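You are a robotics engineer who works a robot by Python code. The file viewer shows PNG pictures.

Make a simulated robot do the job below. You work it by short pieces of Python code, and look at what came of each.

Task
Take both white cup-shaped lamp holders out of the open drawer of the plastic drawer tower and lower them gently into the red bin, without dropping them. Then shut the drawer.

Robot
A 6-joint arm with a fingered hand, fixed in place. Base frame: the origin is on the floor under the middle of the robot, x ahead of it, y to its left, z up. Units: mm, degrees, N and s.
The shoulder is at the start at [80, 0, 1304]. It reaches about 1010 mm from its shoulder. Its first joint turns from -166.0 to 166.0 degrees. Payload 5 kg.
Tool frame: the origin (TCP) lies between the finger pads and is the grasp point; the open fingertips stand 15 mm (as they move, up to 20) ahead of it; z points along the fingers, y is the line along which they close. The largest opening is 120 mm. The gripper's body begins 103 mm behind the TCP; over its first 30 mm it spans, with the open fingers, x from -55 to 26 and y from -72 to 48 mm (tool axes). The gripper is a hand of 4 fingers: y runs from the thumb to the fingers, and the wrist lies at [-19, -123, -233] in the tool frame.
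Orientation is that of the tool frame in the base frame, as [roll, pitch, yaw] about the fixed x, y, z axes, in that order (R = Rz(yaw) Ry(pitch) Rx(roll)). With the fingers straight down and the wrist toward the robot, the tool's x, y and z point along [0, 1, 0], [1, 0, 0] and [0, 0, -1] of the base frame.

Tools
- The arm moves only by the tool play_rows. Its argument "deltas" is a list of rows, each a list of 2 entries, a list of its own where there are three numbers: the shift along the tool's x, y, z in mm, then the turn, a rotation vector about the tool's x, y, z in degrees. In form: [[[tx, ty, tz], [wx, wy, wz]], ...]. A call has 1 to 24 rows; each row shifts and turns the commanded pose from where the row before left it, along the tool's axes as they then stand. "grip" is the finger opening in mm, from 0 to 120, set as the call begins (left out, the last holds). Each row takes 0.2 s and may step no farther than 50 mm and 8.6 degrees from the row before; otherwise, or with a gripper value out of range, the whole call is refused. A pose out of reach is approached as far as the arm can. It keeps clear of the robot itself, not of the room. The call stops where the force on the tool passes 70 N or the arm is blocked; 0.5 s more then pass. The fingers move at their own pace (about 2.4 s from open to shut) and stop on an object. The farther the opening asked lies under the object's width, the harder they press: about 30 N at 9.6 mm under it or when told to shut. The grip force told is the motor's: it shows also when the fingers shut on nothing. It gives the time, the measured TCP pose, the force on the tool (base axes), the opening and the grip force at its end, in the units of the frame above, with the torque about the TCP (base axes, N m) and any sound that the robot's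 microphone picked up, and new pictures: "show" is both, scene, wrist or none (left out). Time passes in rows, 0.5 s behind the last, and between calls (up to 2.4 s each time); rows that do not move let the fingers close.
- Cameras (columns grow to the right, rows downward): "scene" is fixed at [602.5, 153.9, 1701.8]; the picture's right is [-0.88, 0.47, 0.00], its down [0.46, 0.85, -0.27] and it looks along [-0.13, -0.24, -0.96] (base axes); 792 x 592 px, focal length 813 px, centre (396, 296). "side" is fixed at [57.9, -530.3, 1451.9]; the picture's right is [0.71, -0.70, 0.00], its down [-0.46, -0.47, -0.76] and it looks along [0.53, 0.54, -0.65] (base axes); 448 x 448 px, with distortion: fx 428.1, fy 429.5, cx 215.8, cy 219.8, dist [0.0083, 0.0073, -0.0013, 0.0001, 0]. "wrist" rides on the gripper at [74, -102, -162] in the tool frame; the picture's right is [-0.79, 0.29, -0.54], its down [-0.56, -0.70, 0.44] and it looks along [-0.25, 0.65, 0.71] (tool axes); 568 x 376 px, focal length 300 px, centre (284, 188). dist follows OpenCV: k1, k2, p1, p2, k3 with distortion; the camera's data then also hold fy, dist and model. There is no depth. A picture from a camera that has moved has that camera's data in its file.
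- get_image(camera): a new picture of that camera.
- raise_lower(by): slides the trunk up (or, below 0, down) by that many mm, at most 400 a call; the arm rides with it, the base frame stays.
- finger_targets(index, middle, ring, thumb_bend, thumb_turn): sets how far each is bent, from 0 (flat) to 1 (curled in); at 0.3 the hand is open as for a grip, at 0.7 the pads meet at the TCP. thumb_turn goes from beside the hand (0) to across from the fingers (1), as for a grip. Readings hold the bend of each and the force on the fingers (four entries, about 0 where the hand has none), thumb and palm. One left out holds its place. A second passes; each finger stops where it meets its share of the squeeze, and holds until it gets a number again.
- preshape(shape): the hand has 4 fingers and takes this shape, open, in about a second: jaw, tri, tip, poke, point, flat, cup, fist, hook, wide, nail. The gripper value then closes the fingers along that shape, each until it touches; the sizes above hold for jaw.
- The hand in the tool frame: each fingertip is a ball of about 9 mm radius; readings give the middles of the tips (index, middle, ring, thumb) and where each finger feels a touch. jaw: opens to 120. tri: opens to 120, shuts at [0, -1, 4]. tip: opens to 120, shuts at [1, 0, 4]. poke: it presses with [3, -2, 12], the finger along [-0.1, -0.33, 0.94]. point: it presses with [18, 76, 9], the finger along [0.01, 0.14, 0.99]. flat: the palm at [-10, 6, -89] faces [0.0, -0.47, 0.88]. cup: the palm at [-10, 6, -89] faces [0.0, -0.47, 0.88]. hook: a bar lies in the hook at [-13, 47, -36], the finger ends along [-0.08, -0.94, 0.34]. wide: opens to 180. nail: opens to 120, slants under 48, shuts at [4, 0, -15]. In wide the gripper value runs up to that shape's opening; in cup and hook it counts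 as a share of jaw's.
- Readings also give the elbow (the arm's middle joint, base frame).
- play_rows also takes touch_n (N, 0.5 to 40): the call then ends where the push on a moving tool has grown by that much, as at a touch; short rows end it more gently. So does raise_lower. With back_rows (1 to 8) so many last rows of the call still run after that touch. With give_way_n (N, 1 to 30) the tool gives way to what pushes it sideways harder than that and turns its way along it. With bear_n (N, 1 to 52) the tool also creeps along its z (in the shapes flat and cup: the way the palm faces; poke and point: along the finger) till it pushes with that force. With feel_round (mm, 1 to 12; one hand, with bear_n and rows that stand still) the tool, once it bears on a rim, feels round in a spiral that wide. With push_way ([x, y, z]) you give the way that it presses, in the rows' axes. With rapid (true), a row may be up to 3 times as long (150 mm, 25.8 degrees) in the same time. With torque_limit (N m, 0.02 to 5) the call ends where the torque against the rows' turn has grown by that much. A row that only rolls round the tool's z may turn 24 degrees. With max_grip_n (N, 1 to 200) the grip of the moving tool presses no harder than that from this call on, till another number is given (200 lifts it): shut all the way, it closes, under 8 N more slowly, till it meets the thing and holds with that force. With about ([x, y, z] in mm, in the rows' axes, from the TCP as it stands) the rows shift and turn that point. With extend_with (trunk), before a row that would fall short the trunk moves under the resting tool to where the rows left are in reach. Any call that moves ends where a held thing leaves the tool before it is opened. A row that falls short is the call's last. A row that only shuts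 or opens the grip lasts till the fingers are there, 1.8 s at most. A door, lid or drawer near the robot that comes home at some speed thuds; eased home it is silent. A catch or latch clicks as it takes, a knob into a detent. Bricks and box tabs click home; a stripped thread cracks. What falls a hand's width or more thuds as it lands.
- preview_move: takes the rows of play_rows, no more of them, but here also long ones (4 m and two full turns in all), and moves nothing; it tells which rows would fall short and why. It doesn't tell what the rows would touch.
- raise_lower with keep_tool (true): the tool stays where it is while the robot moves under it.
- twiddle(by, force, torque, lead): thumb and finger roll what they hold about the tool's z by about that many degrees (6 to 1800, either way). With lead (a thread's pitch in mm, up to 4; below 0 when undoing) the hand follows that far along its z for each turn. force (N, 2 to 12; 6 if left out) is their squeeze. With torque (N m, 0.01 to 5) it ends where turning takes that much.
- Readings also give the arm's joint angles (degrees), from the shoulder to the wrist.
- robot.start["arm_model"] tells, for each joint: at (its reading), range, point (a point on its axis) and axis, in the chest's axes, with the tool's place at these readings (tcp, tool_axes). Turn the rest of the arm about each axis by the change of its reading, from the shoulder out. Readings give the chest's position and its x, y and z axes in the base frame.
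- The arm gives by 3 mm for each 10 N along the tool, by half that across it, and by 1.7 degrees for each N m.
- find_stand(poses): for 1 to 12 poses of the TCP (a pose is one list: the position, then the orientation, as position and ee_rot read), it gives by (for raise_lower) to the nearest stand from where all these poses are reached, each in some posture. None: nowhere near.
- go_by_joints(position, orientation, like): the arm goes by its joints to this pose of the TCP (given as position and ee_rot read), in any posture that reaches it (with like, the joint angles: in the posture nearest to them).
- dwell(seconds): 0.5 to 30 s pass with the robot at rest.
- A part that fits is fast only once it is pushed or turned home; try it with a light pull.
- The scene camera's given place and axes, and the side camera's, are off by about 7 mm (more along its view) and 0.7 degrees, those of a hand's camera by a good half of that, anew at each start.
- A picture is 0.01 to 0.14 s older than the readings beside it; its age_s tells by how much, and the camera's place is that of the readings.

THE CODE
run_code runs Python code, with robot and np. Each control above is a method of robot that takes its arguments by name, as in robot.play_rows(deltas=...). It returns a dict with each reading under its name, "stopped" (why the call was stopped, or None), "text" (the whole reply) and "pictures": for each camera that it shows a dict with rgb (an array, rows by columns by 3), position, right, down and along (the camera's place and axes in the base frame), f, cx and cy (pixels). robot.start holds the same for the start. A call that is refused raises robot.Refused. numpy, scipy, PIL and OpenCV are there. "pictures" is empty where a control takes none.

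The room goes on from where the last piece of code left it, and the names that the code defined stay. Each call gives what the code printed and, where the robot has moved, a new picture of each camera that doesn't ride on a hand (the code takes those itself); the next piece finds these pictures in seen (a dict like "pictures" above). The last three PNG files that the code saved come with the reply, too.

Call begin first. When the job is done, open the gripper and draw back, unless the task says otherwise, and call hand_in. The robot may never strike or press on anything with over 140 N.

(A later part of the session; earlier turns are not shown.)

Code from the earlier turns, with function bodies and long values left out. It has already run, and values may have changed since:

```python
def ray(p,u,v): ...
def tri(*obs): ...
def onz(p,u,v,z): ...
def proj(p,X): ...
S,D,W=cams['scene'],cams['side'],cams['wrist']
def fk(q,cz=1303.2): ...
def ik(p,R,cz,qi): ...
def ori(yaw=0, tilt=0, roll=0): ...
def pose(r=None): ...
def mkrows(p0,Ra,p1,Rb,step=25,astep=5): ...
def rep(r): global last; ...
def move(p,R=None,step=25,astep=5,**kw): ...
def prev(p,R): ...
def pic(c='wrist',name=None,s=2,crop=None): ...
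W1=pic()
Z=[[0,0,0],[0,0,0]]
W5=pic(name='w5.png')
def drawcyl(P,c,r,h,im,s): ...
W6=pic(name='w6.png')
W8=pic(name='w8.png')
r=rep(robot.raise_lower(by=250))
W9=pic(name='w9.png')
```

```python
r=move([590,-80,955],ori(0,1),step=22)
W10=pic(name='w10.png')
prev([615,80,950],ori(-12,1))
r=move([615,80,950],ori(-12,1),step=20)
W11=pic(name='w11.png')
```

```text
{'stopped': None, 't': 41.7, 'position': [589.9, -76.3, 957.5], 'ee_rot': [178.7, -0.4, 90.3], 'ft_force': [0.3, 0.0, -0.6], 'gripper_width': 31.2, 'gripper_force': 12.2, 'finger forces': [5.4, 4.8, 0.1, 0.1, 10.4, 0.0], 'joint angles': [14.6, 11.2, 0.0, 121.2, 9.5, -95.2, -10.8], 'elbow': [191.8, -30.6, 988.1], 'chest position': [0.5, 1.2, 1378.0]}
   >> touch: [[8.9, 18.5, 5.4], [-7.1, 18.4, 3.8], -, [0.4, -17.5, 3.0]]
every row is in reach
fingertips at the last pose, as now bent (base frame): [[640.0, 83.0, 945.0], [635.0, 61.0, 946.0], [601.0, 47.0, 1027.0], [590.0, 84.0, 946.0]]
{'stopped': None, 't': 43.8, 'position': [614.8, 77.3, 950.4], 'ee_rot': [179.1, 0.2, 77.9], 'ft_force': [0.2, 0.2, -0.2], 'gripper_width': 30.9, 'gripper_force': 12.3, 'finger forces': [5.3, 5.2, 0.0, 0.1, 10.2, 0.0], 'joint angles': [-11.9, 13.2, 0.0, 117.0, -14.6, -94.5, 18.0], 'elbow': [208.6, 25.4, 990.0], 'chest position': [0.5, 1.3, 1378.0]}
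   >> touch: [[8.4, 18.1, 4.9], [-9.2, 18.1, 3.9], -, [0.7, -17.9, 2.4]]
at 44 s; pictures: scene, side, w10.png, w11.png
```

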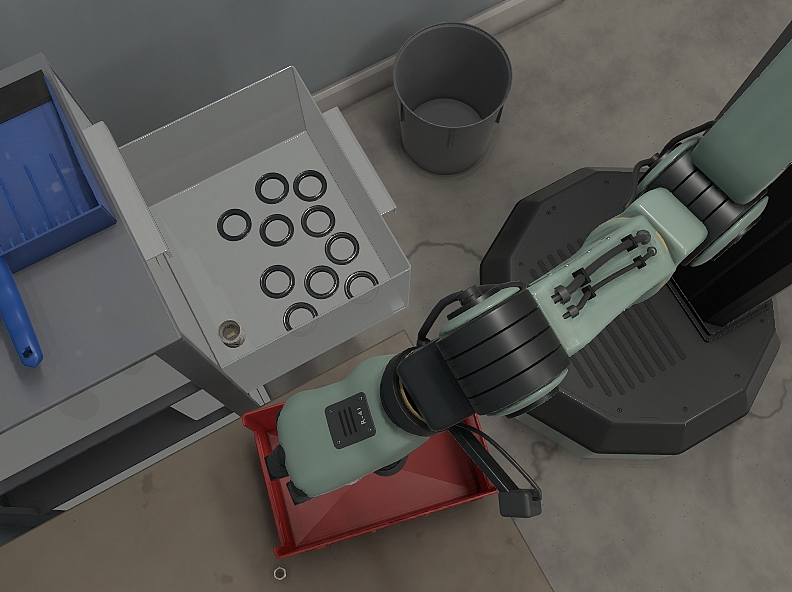

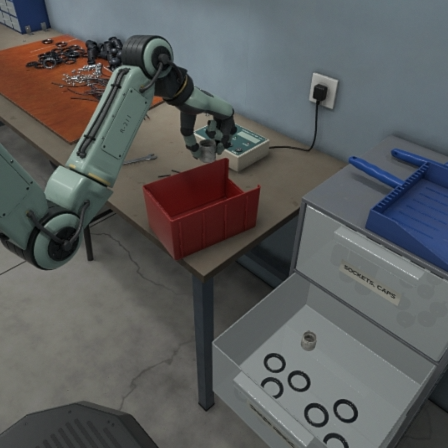

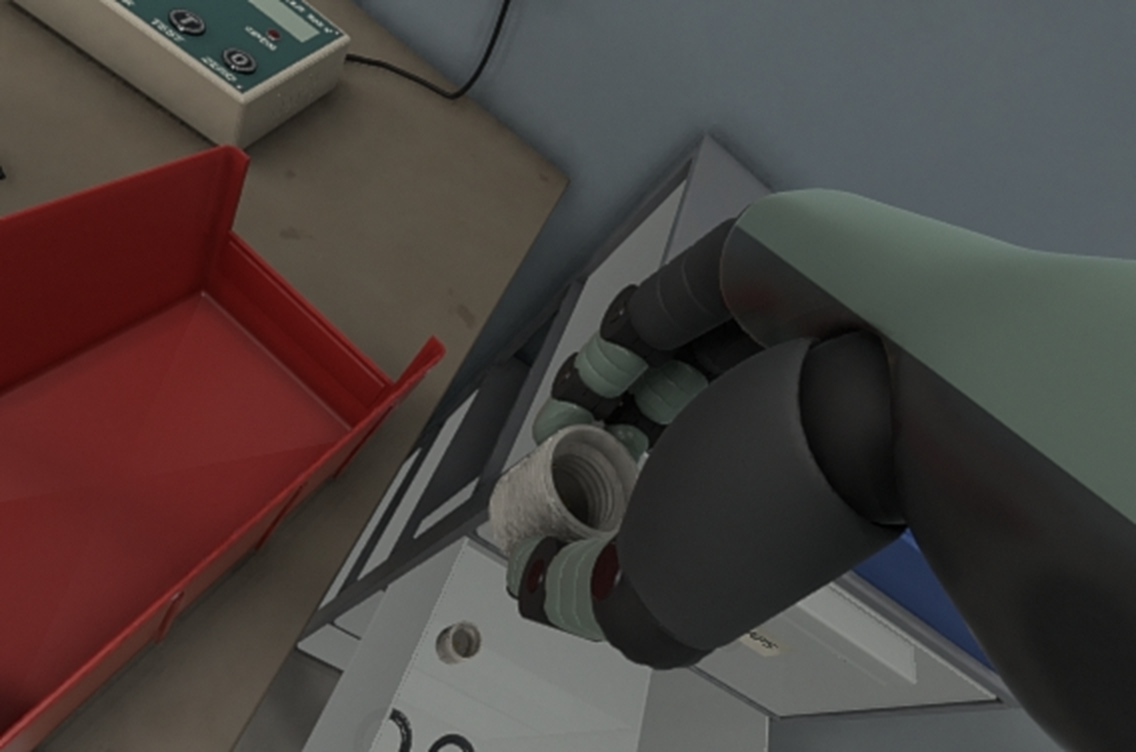

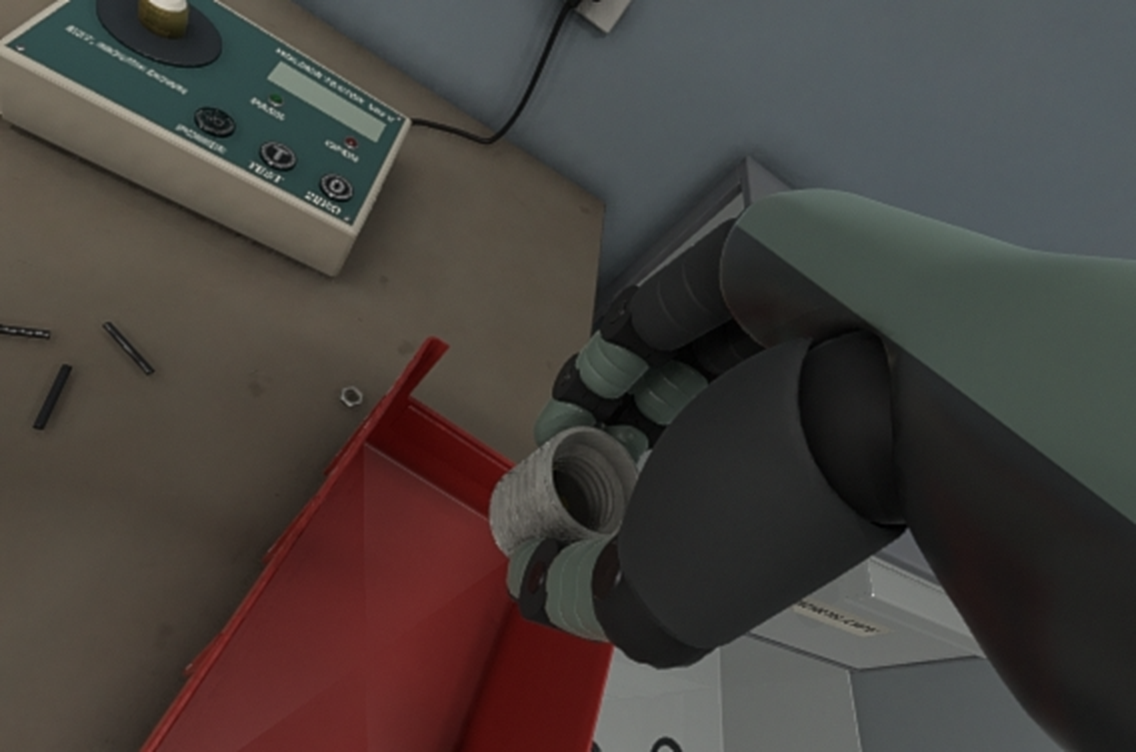

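```python
print('far-left top',tri((W10,229/2,146/2),(W11,432/2,338/2)))
print('far-left tab',tri((W10,248/2,156/2),(W11,448/2,346/2)))
print('far-left floor',tri((W10,203/2,293/2),(W11,365/2,444/2)))
print('far wall top left',tri((W10,231/2,232/2),(W11,411/2,397/2)))
print('far-right tab',tri((W10,433/2,337/2),(W9,180/2,14/2),(W1,250/2,17/2)))
print('centre',onz(W11,366/2,668/2,745),onz(W10,-100/2,510/2,745))
print('floor corners scene',[onz(S,u,v,745) for u,v in[(267.5,433),(295.5,546),(374,462.5)]])
print('rim scene',[onz(S,u,v,866) for u,v in[(243,415),(456,354),(499,491),(277,558)]])
print('right wall',onz(W11,612/2,645/2,866),onz(W11,592/2,750/2,866),'left wall',onz(W11,143/2,750/2,866),onz(W11,432/2,338/2,866))
```

```text
far-left top (array([715.5, 120.7, 869.7]), array([0.2, 0.2]))
far-left tab (array([716.1, 111.5, 869.9]), array([0.6, 0.6]))
far-left floor (array([707.5, 114.8, 752.6]), array([0.4, 0.4]))
far wall top left (array([713.9, 109.6, 813.9]), array([0.1, 0.1]))
far-right tab (array([687.4, -13.4, 869.5]), array([0.4, 0.5, 0.9]))
centre [585.5  72.2 745. ] [537.7 131.1 745. ]
floor corners scene [array([684.1, -10.9, 745. ]), array([711.3, 117.6, 745. ]), array([590.5,  78. , 745. ])]
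rim scene [array([687.9, -18.5, 866. ]), array([464.2,  29.6, 866. ]), array([495. , 171.6, 866. ]), array([718.5, 123.7, 866. ])]
right wall [598.5  -4.8 866. ] [555.2   2.1 866. ] left wall [532.4 163.3 866. ] [718.6 119.8 866. ]
at 44 s; pictures: none, as the robot has not moved
```

```python
BC=np.array([588,74.]);U=np.array([0.978,-0.209]);V=np.array([0.209,0.978])
P1=BC+36*U+22*V;print(P1)
r=move([*P1,900],ori(-12,1),step=15)
r=move([*P1,797],ori(-12,1),step=10,touch_n=4)
W12=pic(name='w12.png')
print(r['ft_force'])
```

```text
[627.8  88. ]
{'stopped': None, 't': 45.0, 'position': [626.5, 87.0, 899.3], 'ee_rot': [179.1, -0.1, 77.9], 'ft_force': [0.7, 0.7, -0.4], 'gripper_width': 30.9, 'gripper_force': 11.7, 'finger forces': [5.3, 5.2, 0.1, 0.0, 10.2, 0.0], 'joint angles': [-12.8, 11.3, 0.0, 110.0, -14.9, -86.0, 21.1], 'elbow': [194.3, 27.2, 986.8], 'chest position': [0.6, 1.1, 1378.0]}
   >> touch: [[9.1, 18.0, 4.9], [-9.5, 17.9, 4.0], -, [0.6, -17.9, 2.9]]
{'stopped': None, 't': 49.5, 'position': [629.5, 90.7, 795.2], 'ee_rot': [178.8, -0.2, 78.0], 'ft_force': [-0.7, 0.2, 0.0], 'gripper_width': 30.9, 'gripper_force': 11.6, 'finger forces': [5.5, 5.2, 0.0, 0.0, 10.3, 0.0], 'joint angles': [-12.9, 7.6, 0.0, 96.7, -16.0, -69.6, 25.8], 'elbow': [170.8, 21.2, 982.2], 'chest position': [0.5, 1.1, 1378.0]}
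   >> touch: [[8.4, 17.8, 5.4], [-8.9, 17.9, 3.4], -, [0.7, -18.4, 2.9]]
[-0.7, 0.2, 0.0]
at 49 s; pictures: scene, side, w12.png
```

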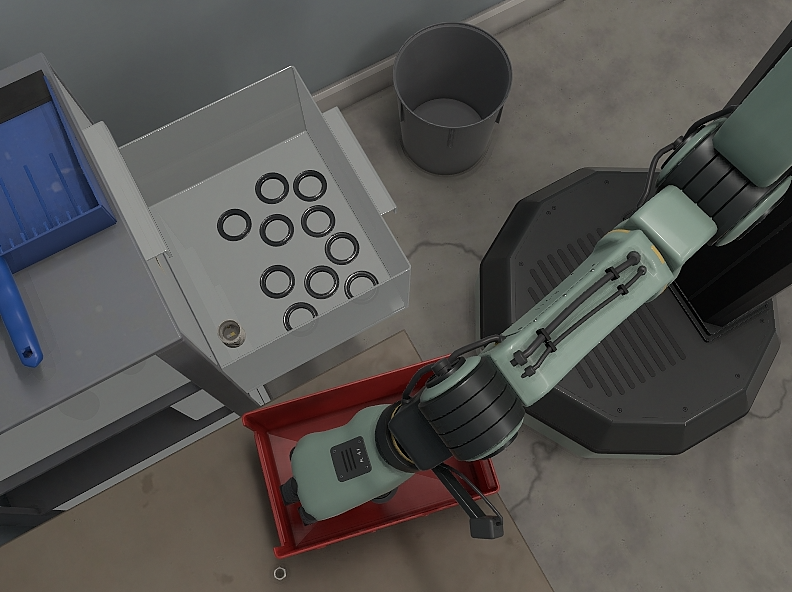

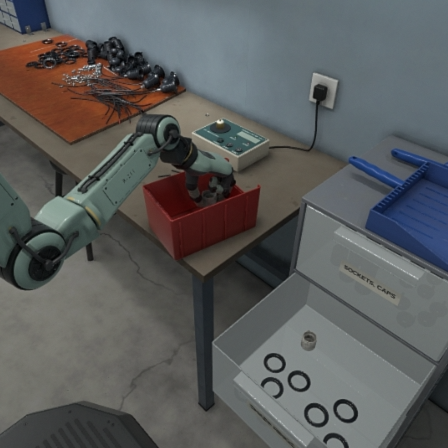

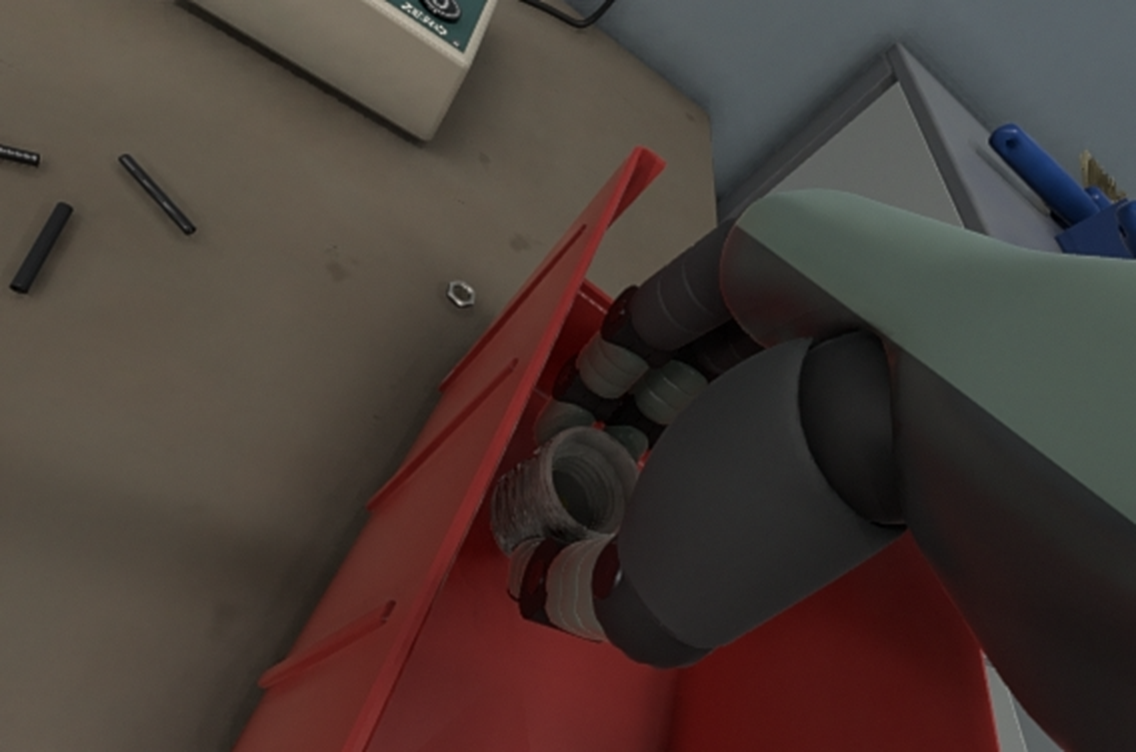

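```python
r=move([*P1,765],ori(-12,1),step=1.5,touch_n=2)
r=rep(robot.dwell(seconds=0.6));print(r['text'])
W13=pic(name='w13.png')
```

```text
{'stopped': "stopped in row 21: the force on the tool changed by as much as was asked; the commanded pose now lies on the row's line, as far along as the tool got", 't': 54.3, 'position': [627.7, 88.7, 771.0], 'ee_rot': [179.1, 0.3, 77.9], 'ft_force': [0.4, -0.2, 1.1], 'gripper_width': 31.1, 'gripper_force': 12.7, 'finger forces': [6.7, 6.0, 0.1, 0.1, 10.8, 0.0], 'joint angles': [-13.0, 7.2, 0.0, 93.1, -16.8, -66.0, 27.0], 'elbow': [167.3, 19.5, 978.8], 'chest position': [0.2, 1.1, 1378.0]}
   >> touch: [[7.9, 16.6, 3.6], [-8.1, 17.3, 3.9], -, [0.5, -18.0, 3.6]]
{'stopped': None, 't': 54.9, 'position': [627.8, 88.8, 771.0], 'ee_rot': [179.1, 0.3, 77.9], 'ft_force': [-0.2, 0.9, 0.5], 'gripper_width': 31.1, 'gripper_force': 12.1, 'finger forces': [6.7, 5.8, 0.0, 0.1, 10.9, 0.0], 'joint angles': [-13.0, 7.2, 0.0, 93.1, -16.8, -66.0, 27.0], 'elbow': [167.3, 19.5, 978.8], 'chest position': [0.4, 1.1, 1378.0]}
   >> touch: [[8.1, 16.6, 4.6], [-8.4, 18.1, 3.5], -, [1.3, -17.6, 4.6]]
t: 54.9
position: [627.8, 88.8, 771.0]
ee_rot: [179.1, 0.3, 77.9]
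ft_force: [-0.2, 0.9, 0.5]
mean force: [-0.12, -0.03, 0.87]
wrist_torque: [0.02, 0.01, 0.02]
gripper_width: 31.1
gripper_force: 12.1
shape: tri
bend: [0.61, 0.61, 1.0, 0.6, 1.0]
finger forces: [6.7, 5.8, 0.0, 0.1, 10.9, 0.0]
fingertips: [[10.8, 22.6, 4.1], [-11.1, 24.1, 3.7], [-33.2, -5.9, -78.7], [-0.4, -26.6, 3.7]]
touch: [[8.1, 16.6, 4.6], [-8.4, 18.1, 3.5], -, [1.3, -17.6, 4.6]]
joint angles: [-13.0, 7.2, 0.0, 93.1, -16.8, -66.0, 27.0]
elbow: [167.3, 19.5, 978.8]
trunk travel left (down, up): [-658.0, 182.0]
chest position: [0.4, 1.1, 1378.0]
chest axes: [[1.0, 0.0, 0.0], [0.0, 1.0, 0.0], [0.0, 0.0, 1.0]]
at 55 s; pictures: scene, side, w13.png
```

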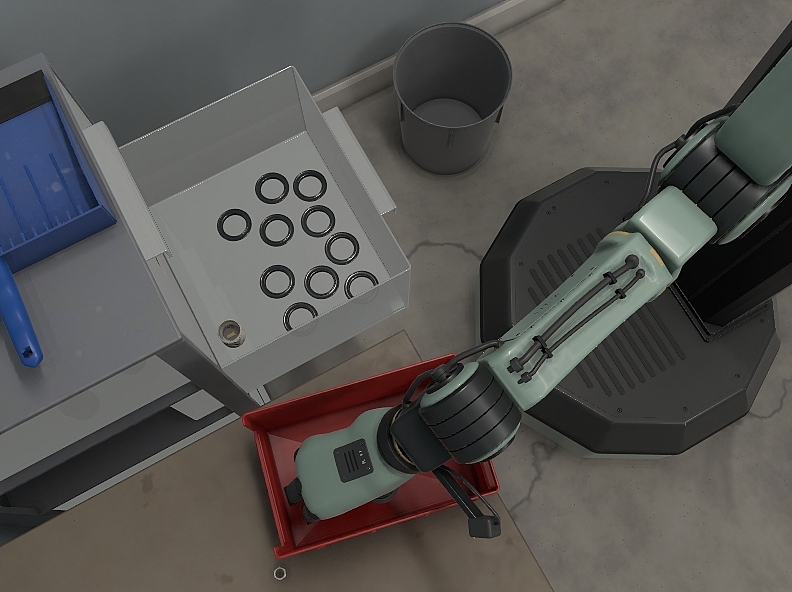

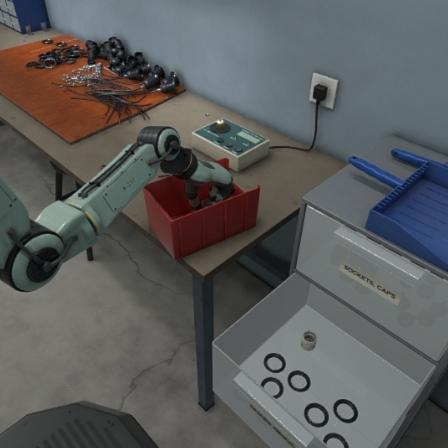

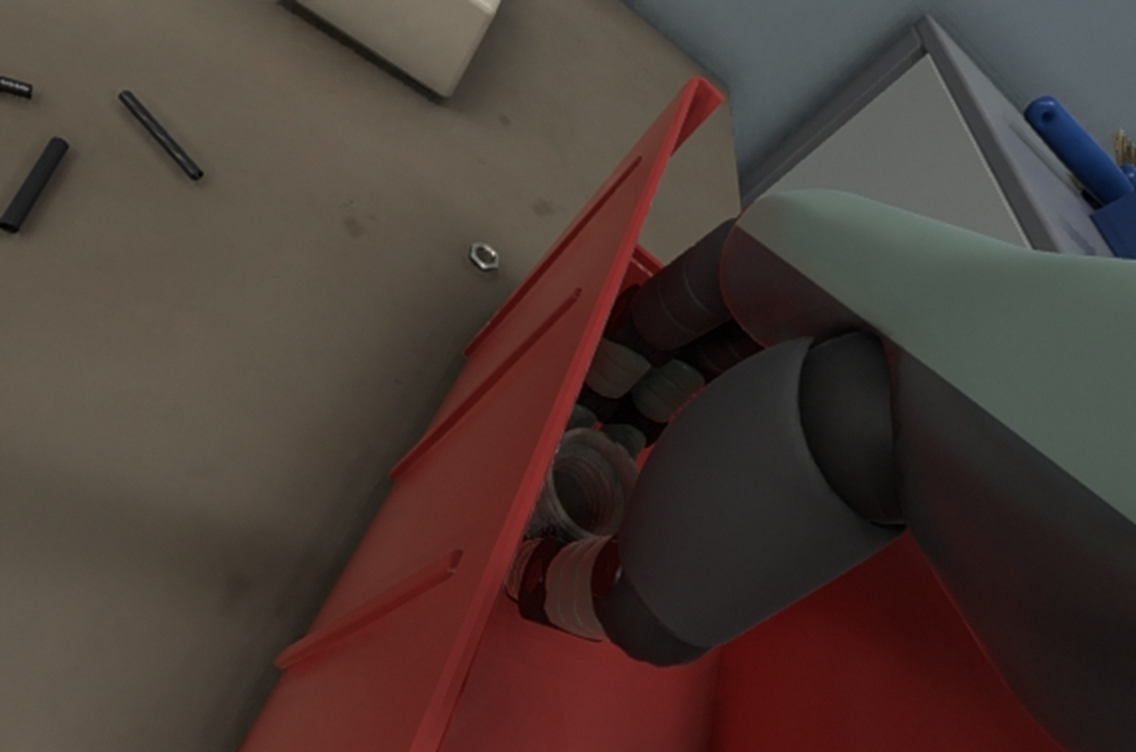

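```python
r=rep(robot.play_rows(deltas=[Z]*4,grip=48));print(r['fingertips'])
r=move([*P1,815],ori(-12,1),step=6,touch_n=4)
r=move([*P1,940],ori(-12,1),step=20)
W14=pic(name='w14.png')
```

```text
{'stopped': None, 't': 56.9, 'position': [627.9, 88.8, 770.7], 'ee_rot': [179.1, 0.3, 77.9], 'ft_force': [-0.5, -0.1, -0.5], 'gripper_width': 48.8, 'gripper_force': 0.2, 'finger forces': [0.0, 0.0, 0.0, 0.1, 0.0, 0.0], 'joint angles': [-13.0, 7.2, 0.0, 93.0, -16.8, -66.0, 27.0], 'elbow': [167.3, 19.5, 978.8], 'chest position': [0.5, 1.1, 1378.0]}
[[11.3, 33.5, 4.1], [-10.4, 33.2, 4.0], [-32.7, -8.0, -65.8], [0.6, -35.4, 3.8]]
{'stopped': None, 't': 59.1, 'position': [626.2, 86.8, 813.9], 'ee_rot': [178.9, -0.2, 78.0], 'ft_force': [0.2, 0.2, 0.0], 'gripper_width': 49.1, 'gripper_force': 0.1, 'finger forces': [0.1, 0.0, 0.1, 0.1, 0.1, 0.0], 'joint angles': [-12.7, 7.6, 0.0, 99.8, -15.6, -72.4, 24.8], 'elbow': [170.5, 18.3, 980.4], 'chest position': [0.4, 1.1, 1378.0]}
{'stopped': None, 't': 60.9, 'position': [627.0, 88.7, 941.7], 'ee_rot': [178.8, -0.2, 78.0], 'ft_force': [-0.2, 0.9, -0.5], 'gripper_width': 49.1, 'gripper_force': 0.0, 'finger forces': [0.0, 0.1, 0.1, 0.1, 0.0, 0.0], 'joint angles': [-12.9, 14.1, 0.0, 113.9, -15.0, -92.3, 19.5], 'elbow': [214.6, 30.1, 994.5], 'chest position': [0.5, 1.1, 1378.0]}
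at 61 s; pictures: scene, side, w14.png
```

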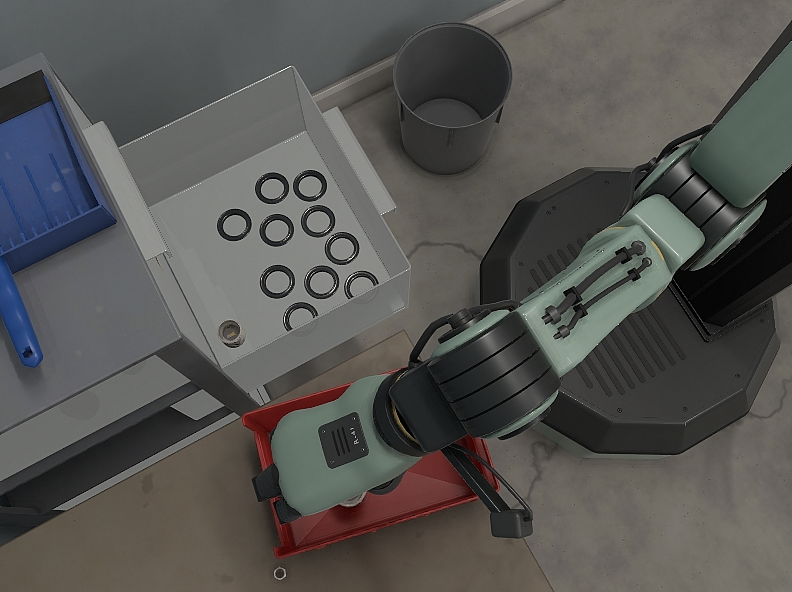

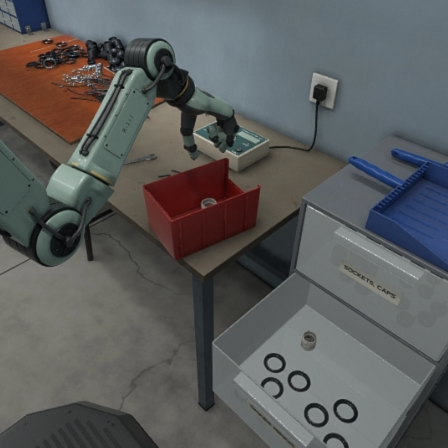

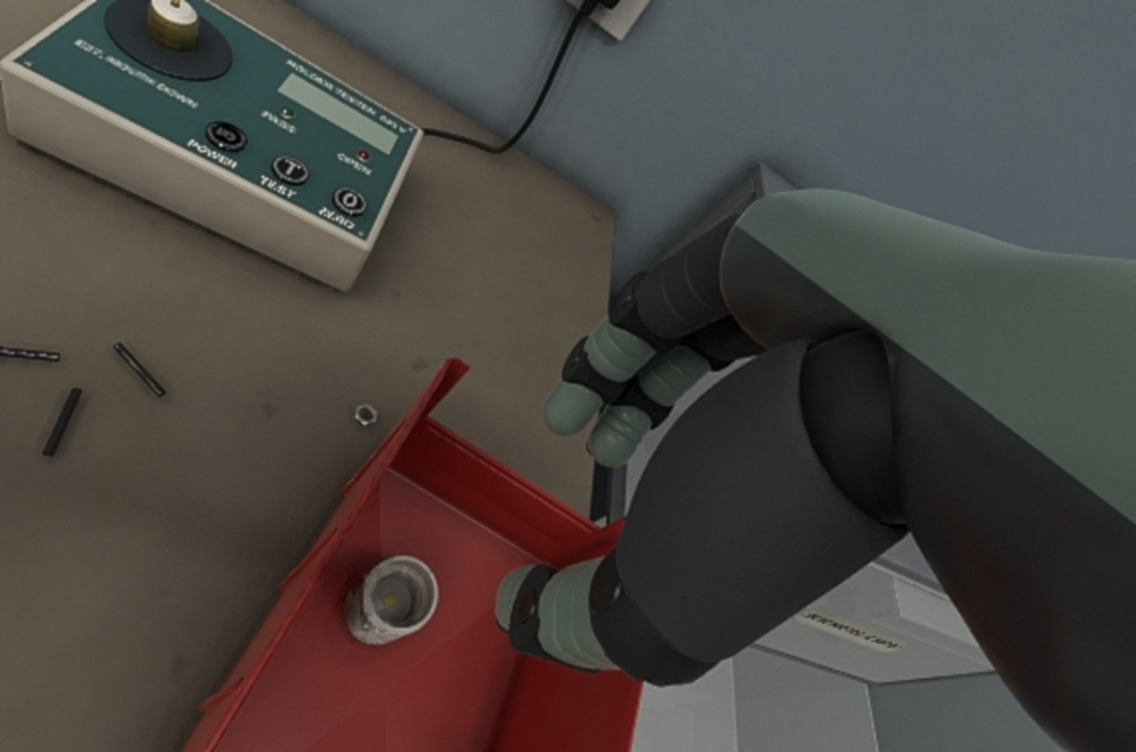

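```python
print('holder1',onz(W14,399/2,594/2,787))
r=move([590,-80,955],ori(0,1),step=25,grip=70)
r=move([570,-280,950],ori(18,1),step=25)
r=rep(robot.raise_lower(by=-250))
r=move([585,-265,560],ori(22,3),step=15,touch_n=6)
W15=pic(name='w15.png')
```

```text
holder1 [627.2  92.7 787. ]
{'stopped': None, 't': 62.9, 'position': [593.4, -81.5, 954.8], 'ee_rot': [179.4, 0.1, 90.0], 'ft_force': [-0.3, 0.3, 0.1], 'gripper_width': 69.7, 'gripper_force': 0.1, 'finger forces': [0.0, 0.1, 0.0, 0.0, 0.1, 0.1], 'joint angles': [14.5, 11.7, 0.0, 120.1, 8.7, -94.8, -11.0], 'elbow': [194.8, -30.4, 989.0], 'chest position': [1.0, 0.7, 1379.0]}
{'stopped': None, 't': 65.0, 'position': [567.4, -278.8, 950.6], 'ee_rot': [178.9, 0.1, 108.1], 'ft_force': [0.0, -0.3, 0.7], 'gripper_width': 69.7, 'gripper_force': 0.0, 'finger forces': [0.0, 0.1, 0.1, 0.0, 0.0, 0.0], 'joint angles': [42.0, 23.8, 0.0, 100.5, 32.9, -100.8, -46.9], 'elbow': [226.7, -131.3, 1023.1], 'chest position': [0.7, 0.8, 1379.0]}
{'stopped': None, 't': 68.5, 'position': [568.6, -280.0, 700.8], 'ee_rot': [178.9, 0.1, 108.1], 'ft_force': [-0.3, -0.4, -0.3], 'gripper_width': 69.7, 'gripper_force': 0.2, 'finger forces': [0.0, 0.0, 0.0, 0.1, 0.0, 0.0], 'joint angles': [42.0, 23.7, 0.0, 100.4, 32.8, -100.6, -46.9], 'elbow': [229.0, -131.0, 770.7], 'chest position': [-1.5, 0.5, 1129.6]}
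{'stopped': None, 't': 74.7, 'position': [586.2, -263.1, 559.2], 'ee_rot': [176.9, 0.1, 111.9], 'ft_force': [0.1, -0.5, -0.3], 'gripper_width': 69.7, 'gripper_force': 0.0, 'finger forces': [0.1, 0.0, 0.0, 0.1, 0.0, 0.0], 'joint angles': [40.5, 18.9, 0.0, 82.3, 35.2, -81.7, -61.6], 'elbow': [205.8, -111.2, 758.7], 'chest position': [-1.3, 0.4, 1129.7]}
at 75 s; pictures: scene, side, w15.png
```

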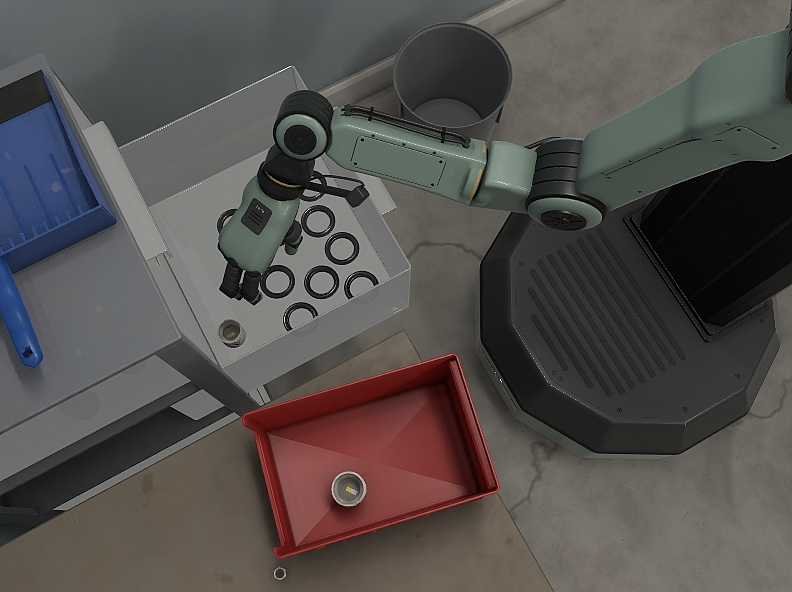

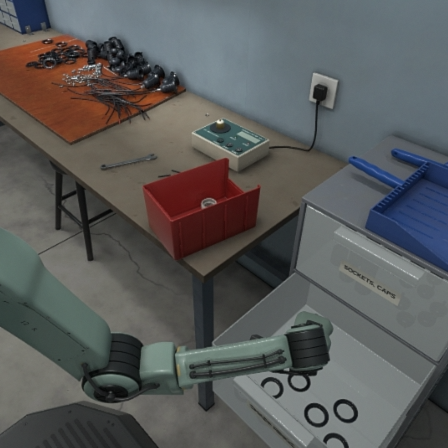

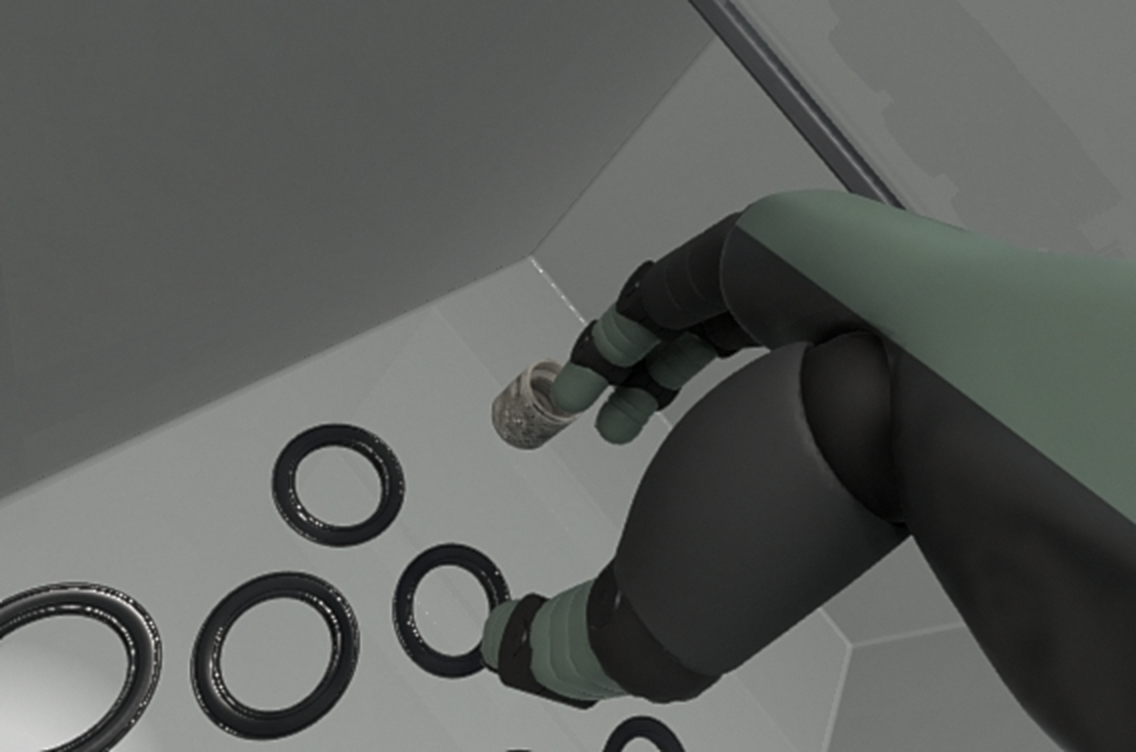

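```python
move([620,-250,515],ori(22,8),touch_n=5)
move([684,-228.5,512],ori(22,8),step=10,touch_n=4)
W16=pic(name='w16.png')
```

```text
{'stopped': None, 't': 77.3, 'position': [618.4, -250.7, 515.7], 'ee_rot': [172.4, 0.0, 112.0], 'ft_force': [-0.7, 0.4, -0.6], 'gripper_width': 69.7, 'gripper_force': 0.0, 'finger forces': [0.1, 0.1, 0.0, 0.0, 0.0, 0.1], 'joint angles': [38.8, 20.4, 0.0, 70.7, 40.5, -70.8, -67.6], 'elbow': [216.2, -112.1, 760.3], 'chest position': [-1.3, 0.4, 1129.6]}
{'stopped': None, 't': 80.6, 'position': [683.8, -228.9, 512.2], 'ee_rot': [172.0, 0.0, 111.9], 'ft_force': [0.0, 0.2, -0.4], 'gripper_width': 69.7, 'gripper_force': 0.0, 'finger forces': [0.1, 0.0, 0.0, 0.0, 0.0, 0.0], 'joint angles': [33.0, 27.5, 0.0, 58.6, 40.5, -63.0, -66.4], 'elbow': [266.9, -123.5, 787.1], 'chest position': [-1.3, 0.5, 1129.6]}
at 81 s; pictures: scene, side, w16.png
```

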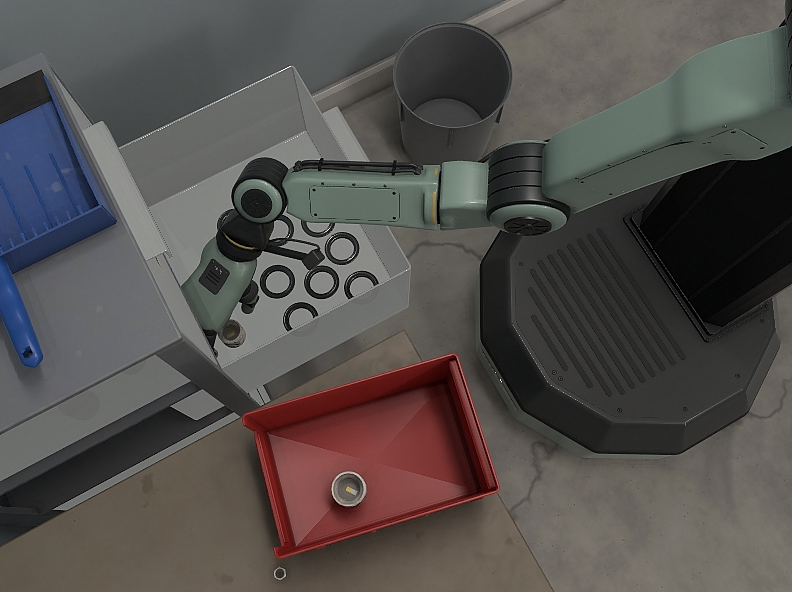

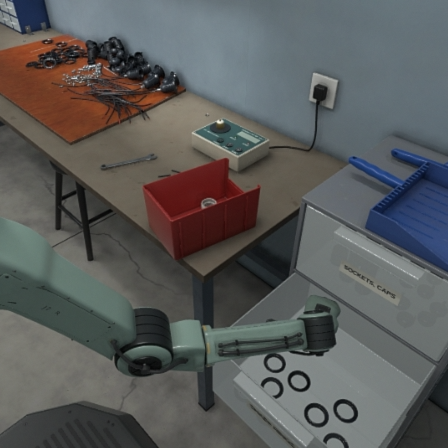

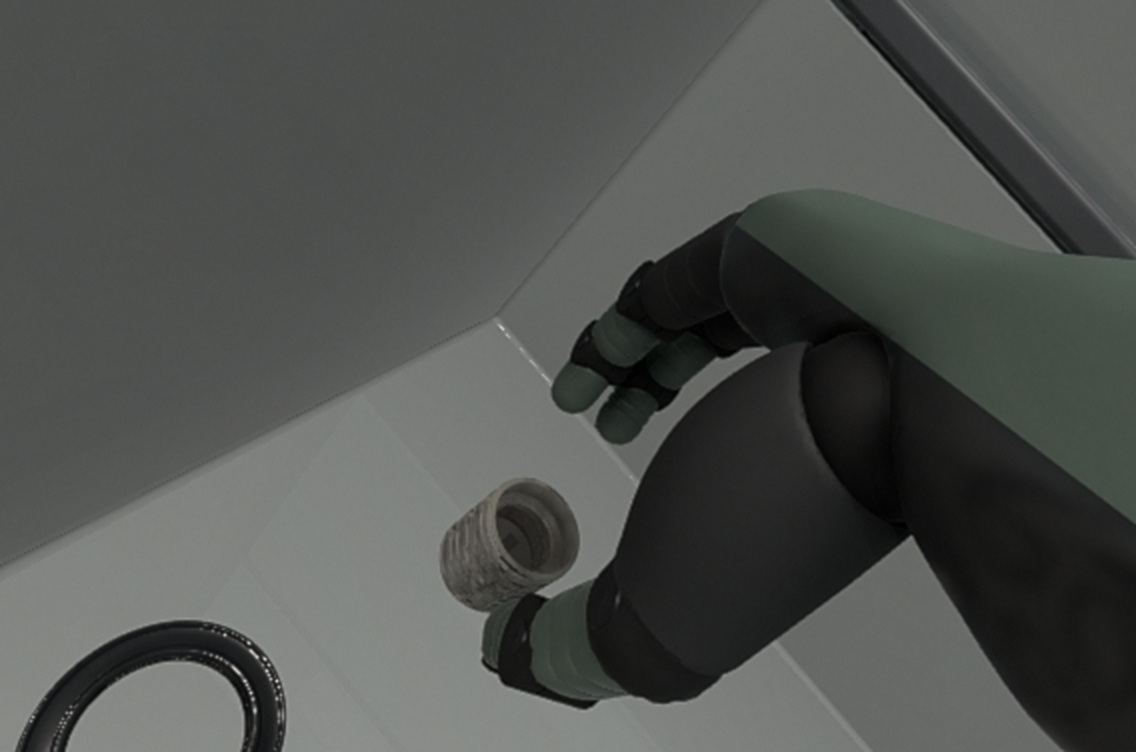

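```python
B=onz(W16,537/2,528/2,490);print(B, tri((W16,537/2,528/2),(W6,408/2,326/2),(W5,379/2,392/2),(W8,503/2,274/2)))
move([B[0],B[1],503],ori(22,5),step=5,touch_n=3)
move([B[0],B[1],475.5],ori(22,1),step=5,touch_n=3)
W17=pic(name='w17.png')
```

```text
[ 686.1 -230.3  490. ] (array([ 676. , -229.1,  501.5]), array([0.6, 0.5, 1.1, 0.8]))
{'stopped': None, 't': 81.5, 'position': [686.4, -230.4, 503.3], 'ee_rot': [174.6, -0.2, 111.9], 'ft_force': [0.5, 0.2, 0.6], 'gripper_width': 69.7, 'gripper_force': 0.1, 'finger forces': [0.0, 0.0, 0.0, 0.0, 0.1, 0.0], 'joint angles': [32.2, 29.3, 0.0, 55.3, 38.1, -62.6, -65.4], 'elbow': [275.9, -125.0, 795.4], 'chest position': [-1.3, 0.4, 1129.6]}
{'stopped': None, 't': 83.2, 'position': [687.2, -231.5, 476.3], 'ee_rot': [179.1, 0.3, 112.3], 'ft_force': [-0.7, 0.1, 0.5], 'gripper_width': 69.7, 'gripper_force': 0.0, 'finger forces': [0.0, 0.0, 0.0, 0.1, 0.1, 0.0], 'joint angles': [30.8, 32.5, 0.0, 46.7, 34.7, -59.1, -66.0], 'elbow': [296.2, -131.4, 807.0], 'chest position': [-1.3, 0.5, 1129.7]}
at 83 s; pictures: scene, side, w17.png
```

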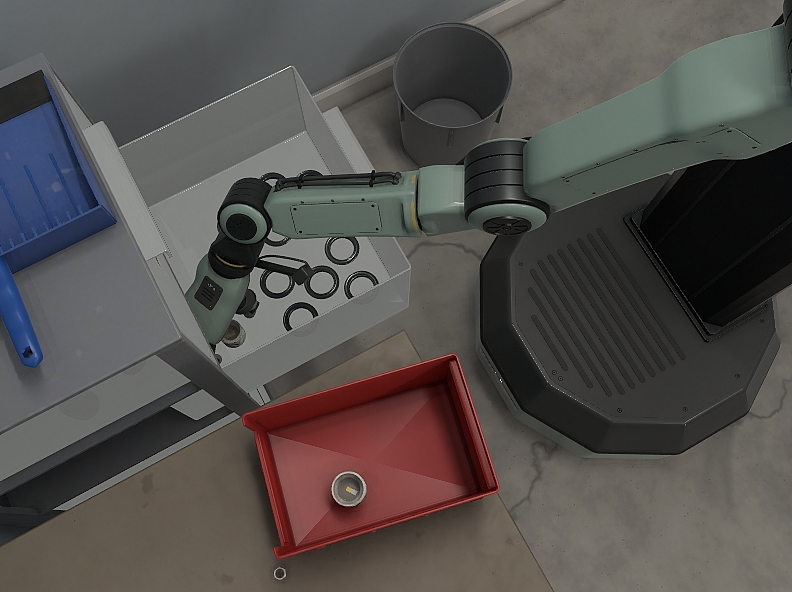

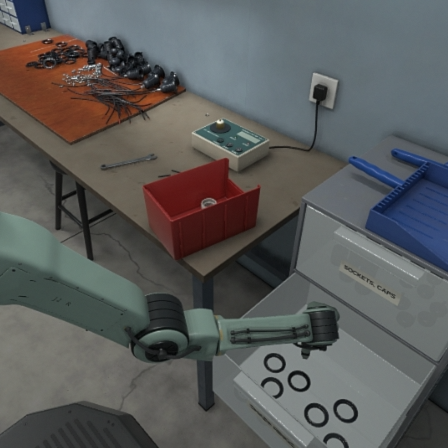

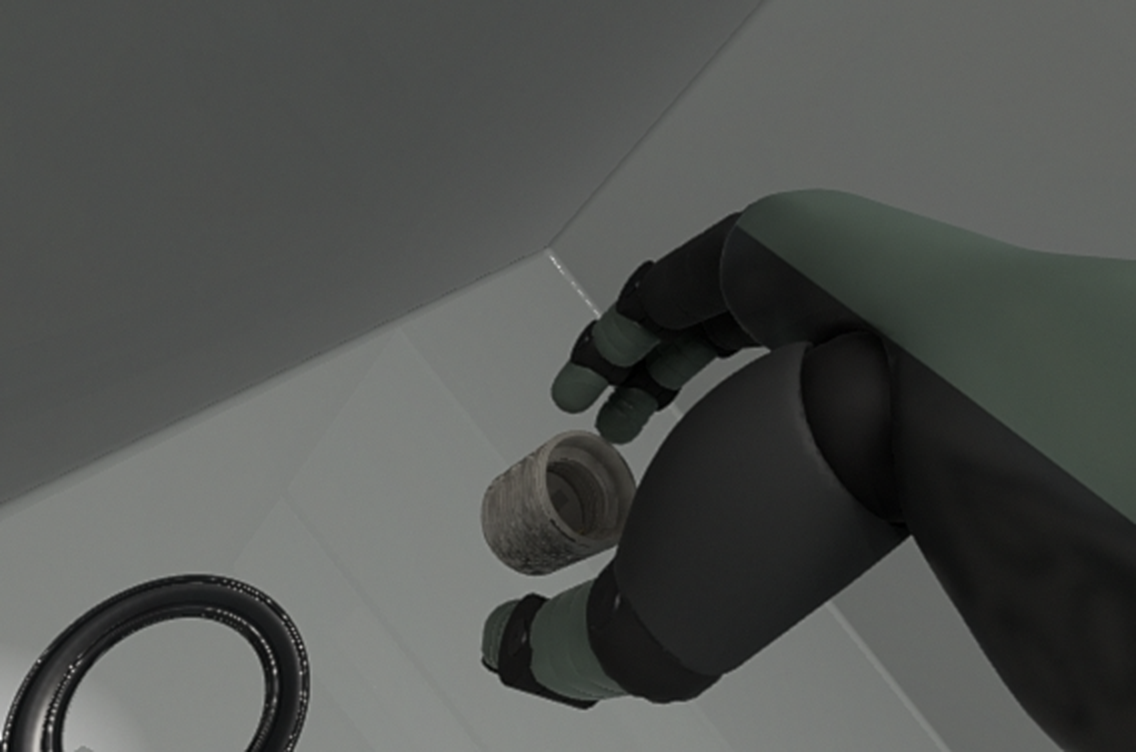

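```python
move([685.5,-229.8,475],ori(22,1),step=5)
r=rep(robot.play_rows(deltas=[Z]*3,grip=48))
r=rep(robot.play_rows(deltas=[Z]*8,grip=0,max_grip_n=12));print(r['fingertips'])
W18=pic(name='w18.png')
```

```text
{'stopped': None, 't': 83.8, 'position': [684.9, -229.1, 473.4], 'ee_rot': [178.7, 0.0, 111.8], 'ft_force': [-0.6, 0.1, 0.2], 'gripper_width': 69.7, 'gripper_force': 0.0, 'finger forces': [0.0, 0.0, 0.0, 0.0, 0.0, 0.1], 'joint angles': [30.8, 31.8, 0.0, 47.5, 35.1, -59.0, -65.7], 'elbow': [291.6, -125.2, 804.9], 'chest position': [-1.4, 0.5, 1129.6]}
{'stopped': None, 't': 85.4, 'position': [685.2, -229.3, 473.6], 'ee_rot': [178.7, 0.0, 111.8], 'ft_force': [0.5, 0.3, 0.0], 'gripper_width': 47.6, 'gripper_force': 0.1, 'finger forces': [0.1, 0.0, 0.0, 0.0, 0.0, 0.0], 'joint angles': [30.8, 31.8, 0.0, 47.4, 35.1, -59.0, -65.7], 'elbow': [293.0, -127.5, 806.3], 'chest position': [-1.3, 0.5, 1129.7]}
{'stopped': None, 't': 88.0, 'position': [685.1, -229.3, 473.5], 'ee_rot': [178.7, 0.0, 111.8], 'ft_force': [0.8, 0.0, 1.2], 'gripper_width': 32.1, 'gripper_force': 11.9, 'finger forces': [5.1, 4.2, 0.0, 0.0, 10.1, 0.0], 'joint angles': [30.8, 31.9, 0.0, 47.4, 35.1, -59.0, -65.7], 'elbow': [293.0, -127.5, 806.3], 'chest position': [-1.3, 0.5, 1129.7]}
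   >> touch: [[7.9, 18.3, 3.9], [-9.1, 19.2, 4.0], -, [-0.4, -17.1, 3.9]]
[[10.9, 24.5, 4.2], [-12.4, 25.9, 4.3], [-32.8, -5.9, -78.0], [-0.3, -25.0, 3.4]]
at 88 s; pictures: scene, side, w18.png
```

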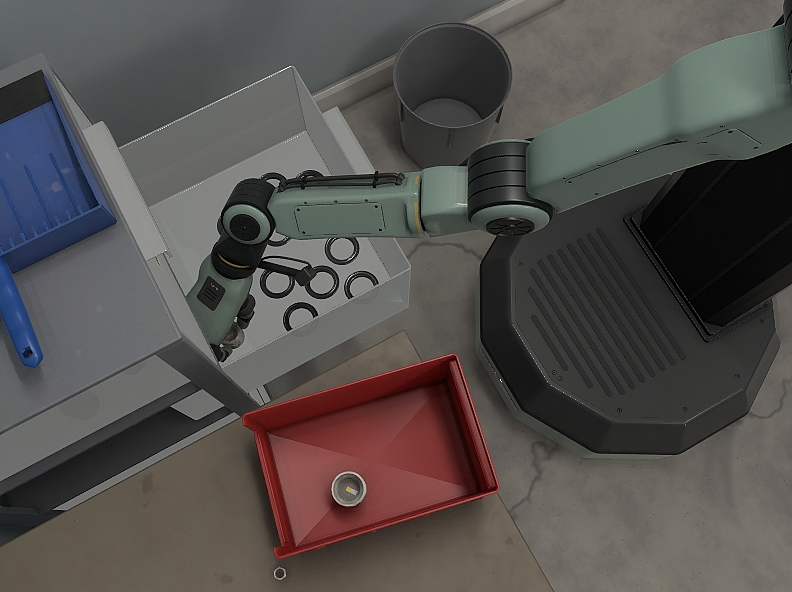

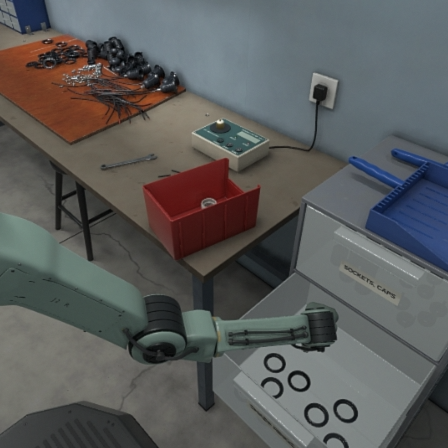

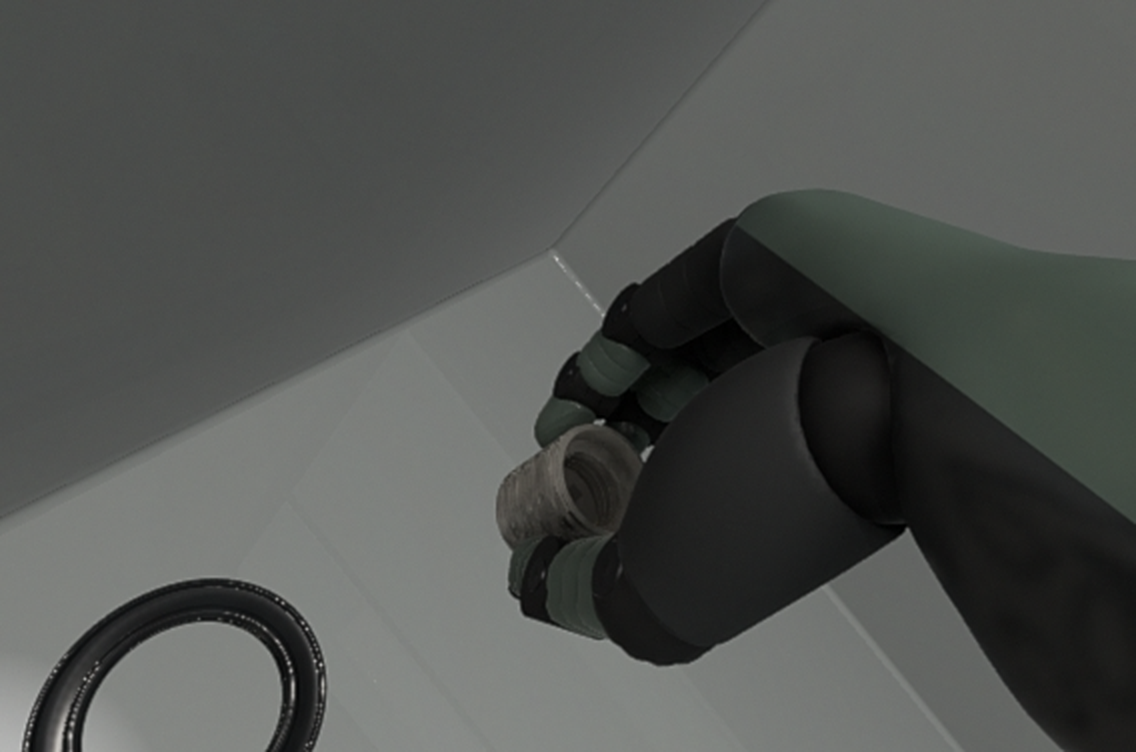

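```python
def held(r): return r['stopped'] is None and r['gripper_width']>25 and r['gripper_force']>8
r=move([682,-231,494],ori(22,1),step=6);assert held(r)
r=move([588,-275,530],ori(20,1),step=12);assert held(r)
W19=pic(name='w19.png')
r=move([570,-290,700],ori(14,1),step=18);assert held(r)
r=rep(robot.raise_lower(by=250));assert held(r)
W20=pic(name='w20.png')
```

```text
{'stopped': None, 't': 89.3, 'position': [681.1, -230.5, 493.1], 'ee_rot': [179.2, 0.0, 112.3], 'ft_force': [-0.4, 0.4, -0.6], 'gripper_width': 32.1, 'gripper_force': 12.3, 'finger forces': [5.1, 4.5, 0.1, 0.1, 10.0, 0.1], 'joint angles': [31.1, 30.7, 0.0, 53.1, 33.4, -63.3, -63.3], 'elbow': [287.3, -123.8, 801.2], 'chest position': [-1.3, 0.5, 1129.6]}
   >> touch: [[7.7, 18.0, 4.7], [-8.6, 18.8, 4.3], -, [-0.3, -17.2, 3.3]]
{'stopped': None, 't': 91.7, 'position': [589.9, -274.5, 530.2], 'ee_rot': [178.9, 0.1, 109.8], 'ft_force': [-0.6, -0.7, -1.3], 'gripper_width': 32.1, 'gripper_force': 11.3, 'finger forces': [5.0, 4.3, 0.0, 0.0, 10.0, 0.0], 'joint angles': [40.3, 20.2, 0.0, 76.2, 33.2, -77.4, -62.0], 'elbow': [215.3, -117.1, 763.4], 'chest position': [-1.3, 0.5, 1129.7]}
   >> touch: [[8.0, 18.0, 3.7], [-8.9, 18.8, 4.0], -, [-0.3, -17.1, 3.2]]
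{'stopped': None, 't': 94.1, 'position': [569.8, -291.6, 701.4], 'ee_rot': [179.1, 0.0, 104.2], 'ft_force': [0.0, 0.0, -0.4], 'gripper_width': 31.1, 'gripper_force': 11.5, 'finger forces': [5.3, 5.5, 0.0, 0.0, 10.0, 0.0], 'joint angles': [42.4, 24.0, 0.0, 100.0, 31.3, -99.3, -44.6], 'elbow': [227.6, -134.9, 774.9], 'chest position': [-1.4, 0.4, 1129.6]}
   >> touch: [[8.0, 18.3, 3.8], [-7.7, 18.4, 3.9], -, [-1.2, -17.4, 4.2]]
{'stopped': None, 't': 97.7, 'position': [570.0, -291.1, 949.9], 'ee_rot': [179.0, 0.0, 104.3], 'ft_force': [-0.4, -0.1, -1.4], 'gripper_width': 30.7, 'gripper_force': 11.9, 'finger forces': [5.1, 5.8, 0.0, 0.0, 10.0, 0.0], 'joint angles': [42.4, 24.1, 0.0, 100.2, 31.3, -99.6, -44.4], 'elbow': [230.0, -134.7, 1021.6], 'chest position': [1.0, -0.4, 1377.7]}
   >> touch: [[8.9, 18.7, 4.7], [-8.4, 18.2, 3.8], -, [-0.1, -18.2, 4.4]]
at 98 s; pictures: scene, side, w19.png, w20.png
```

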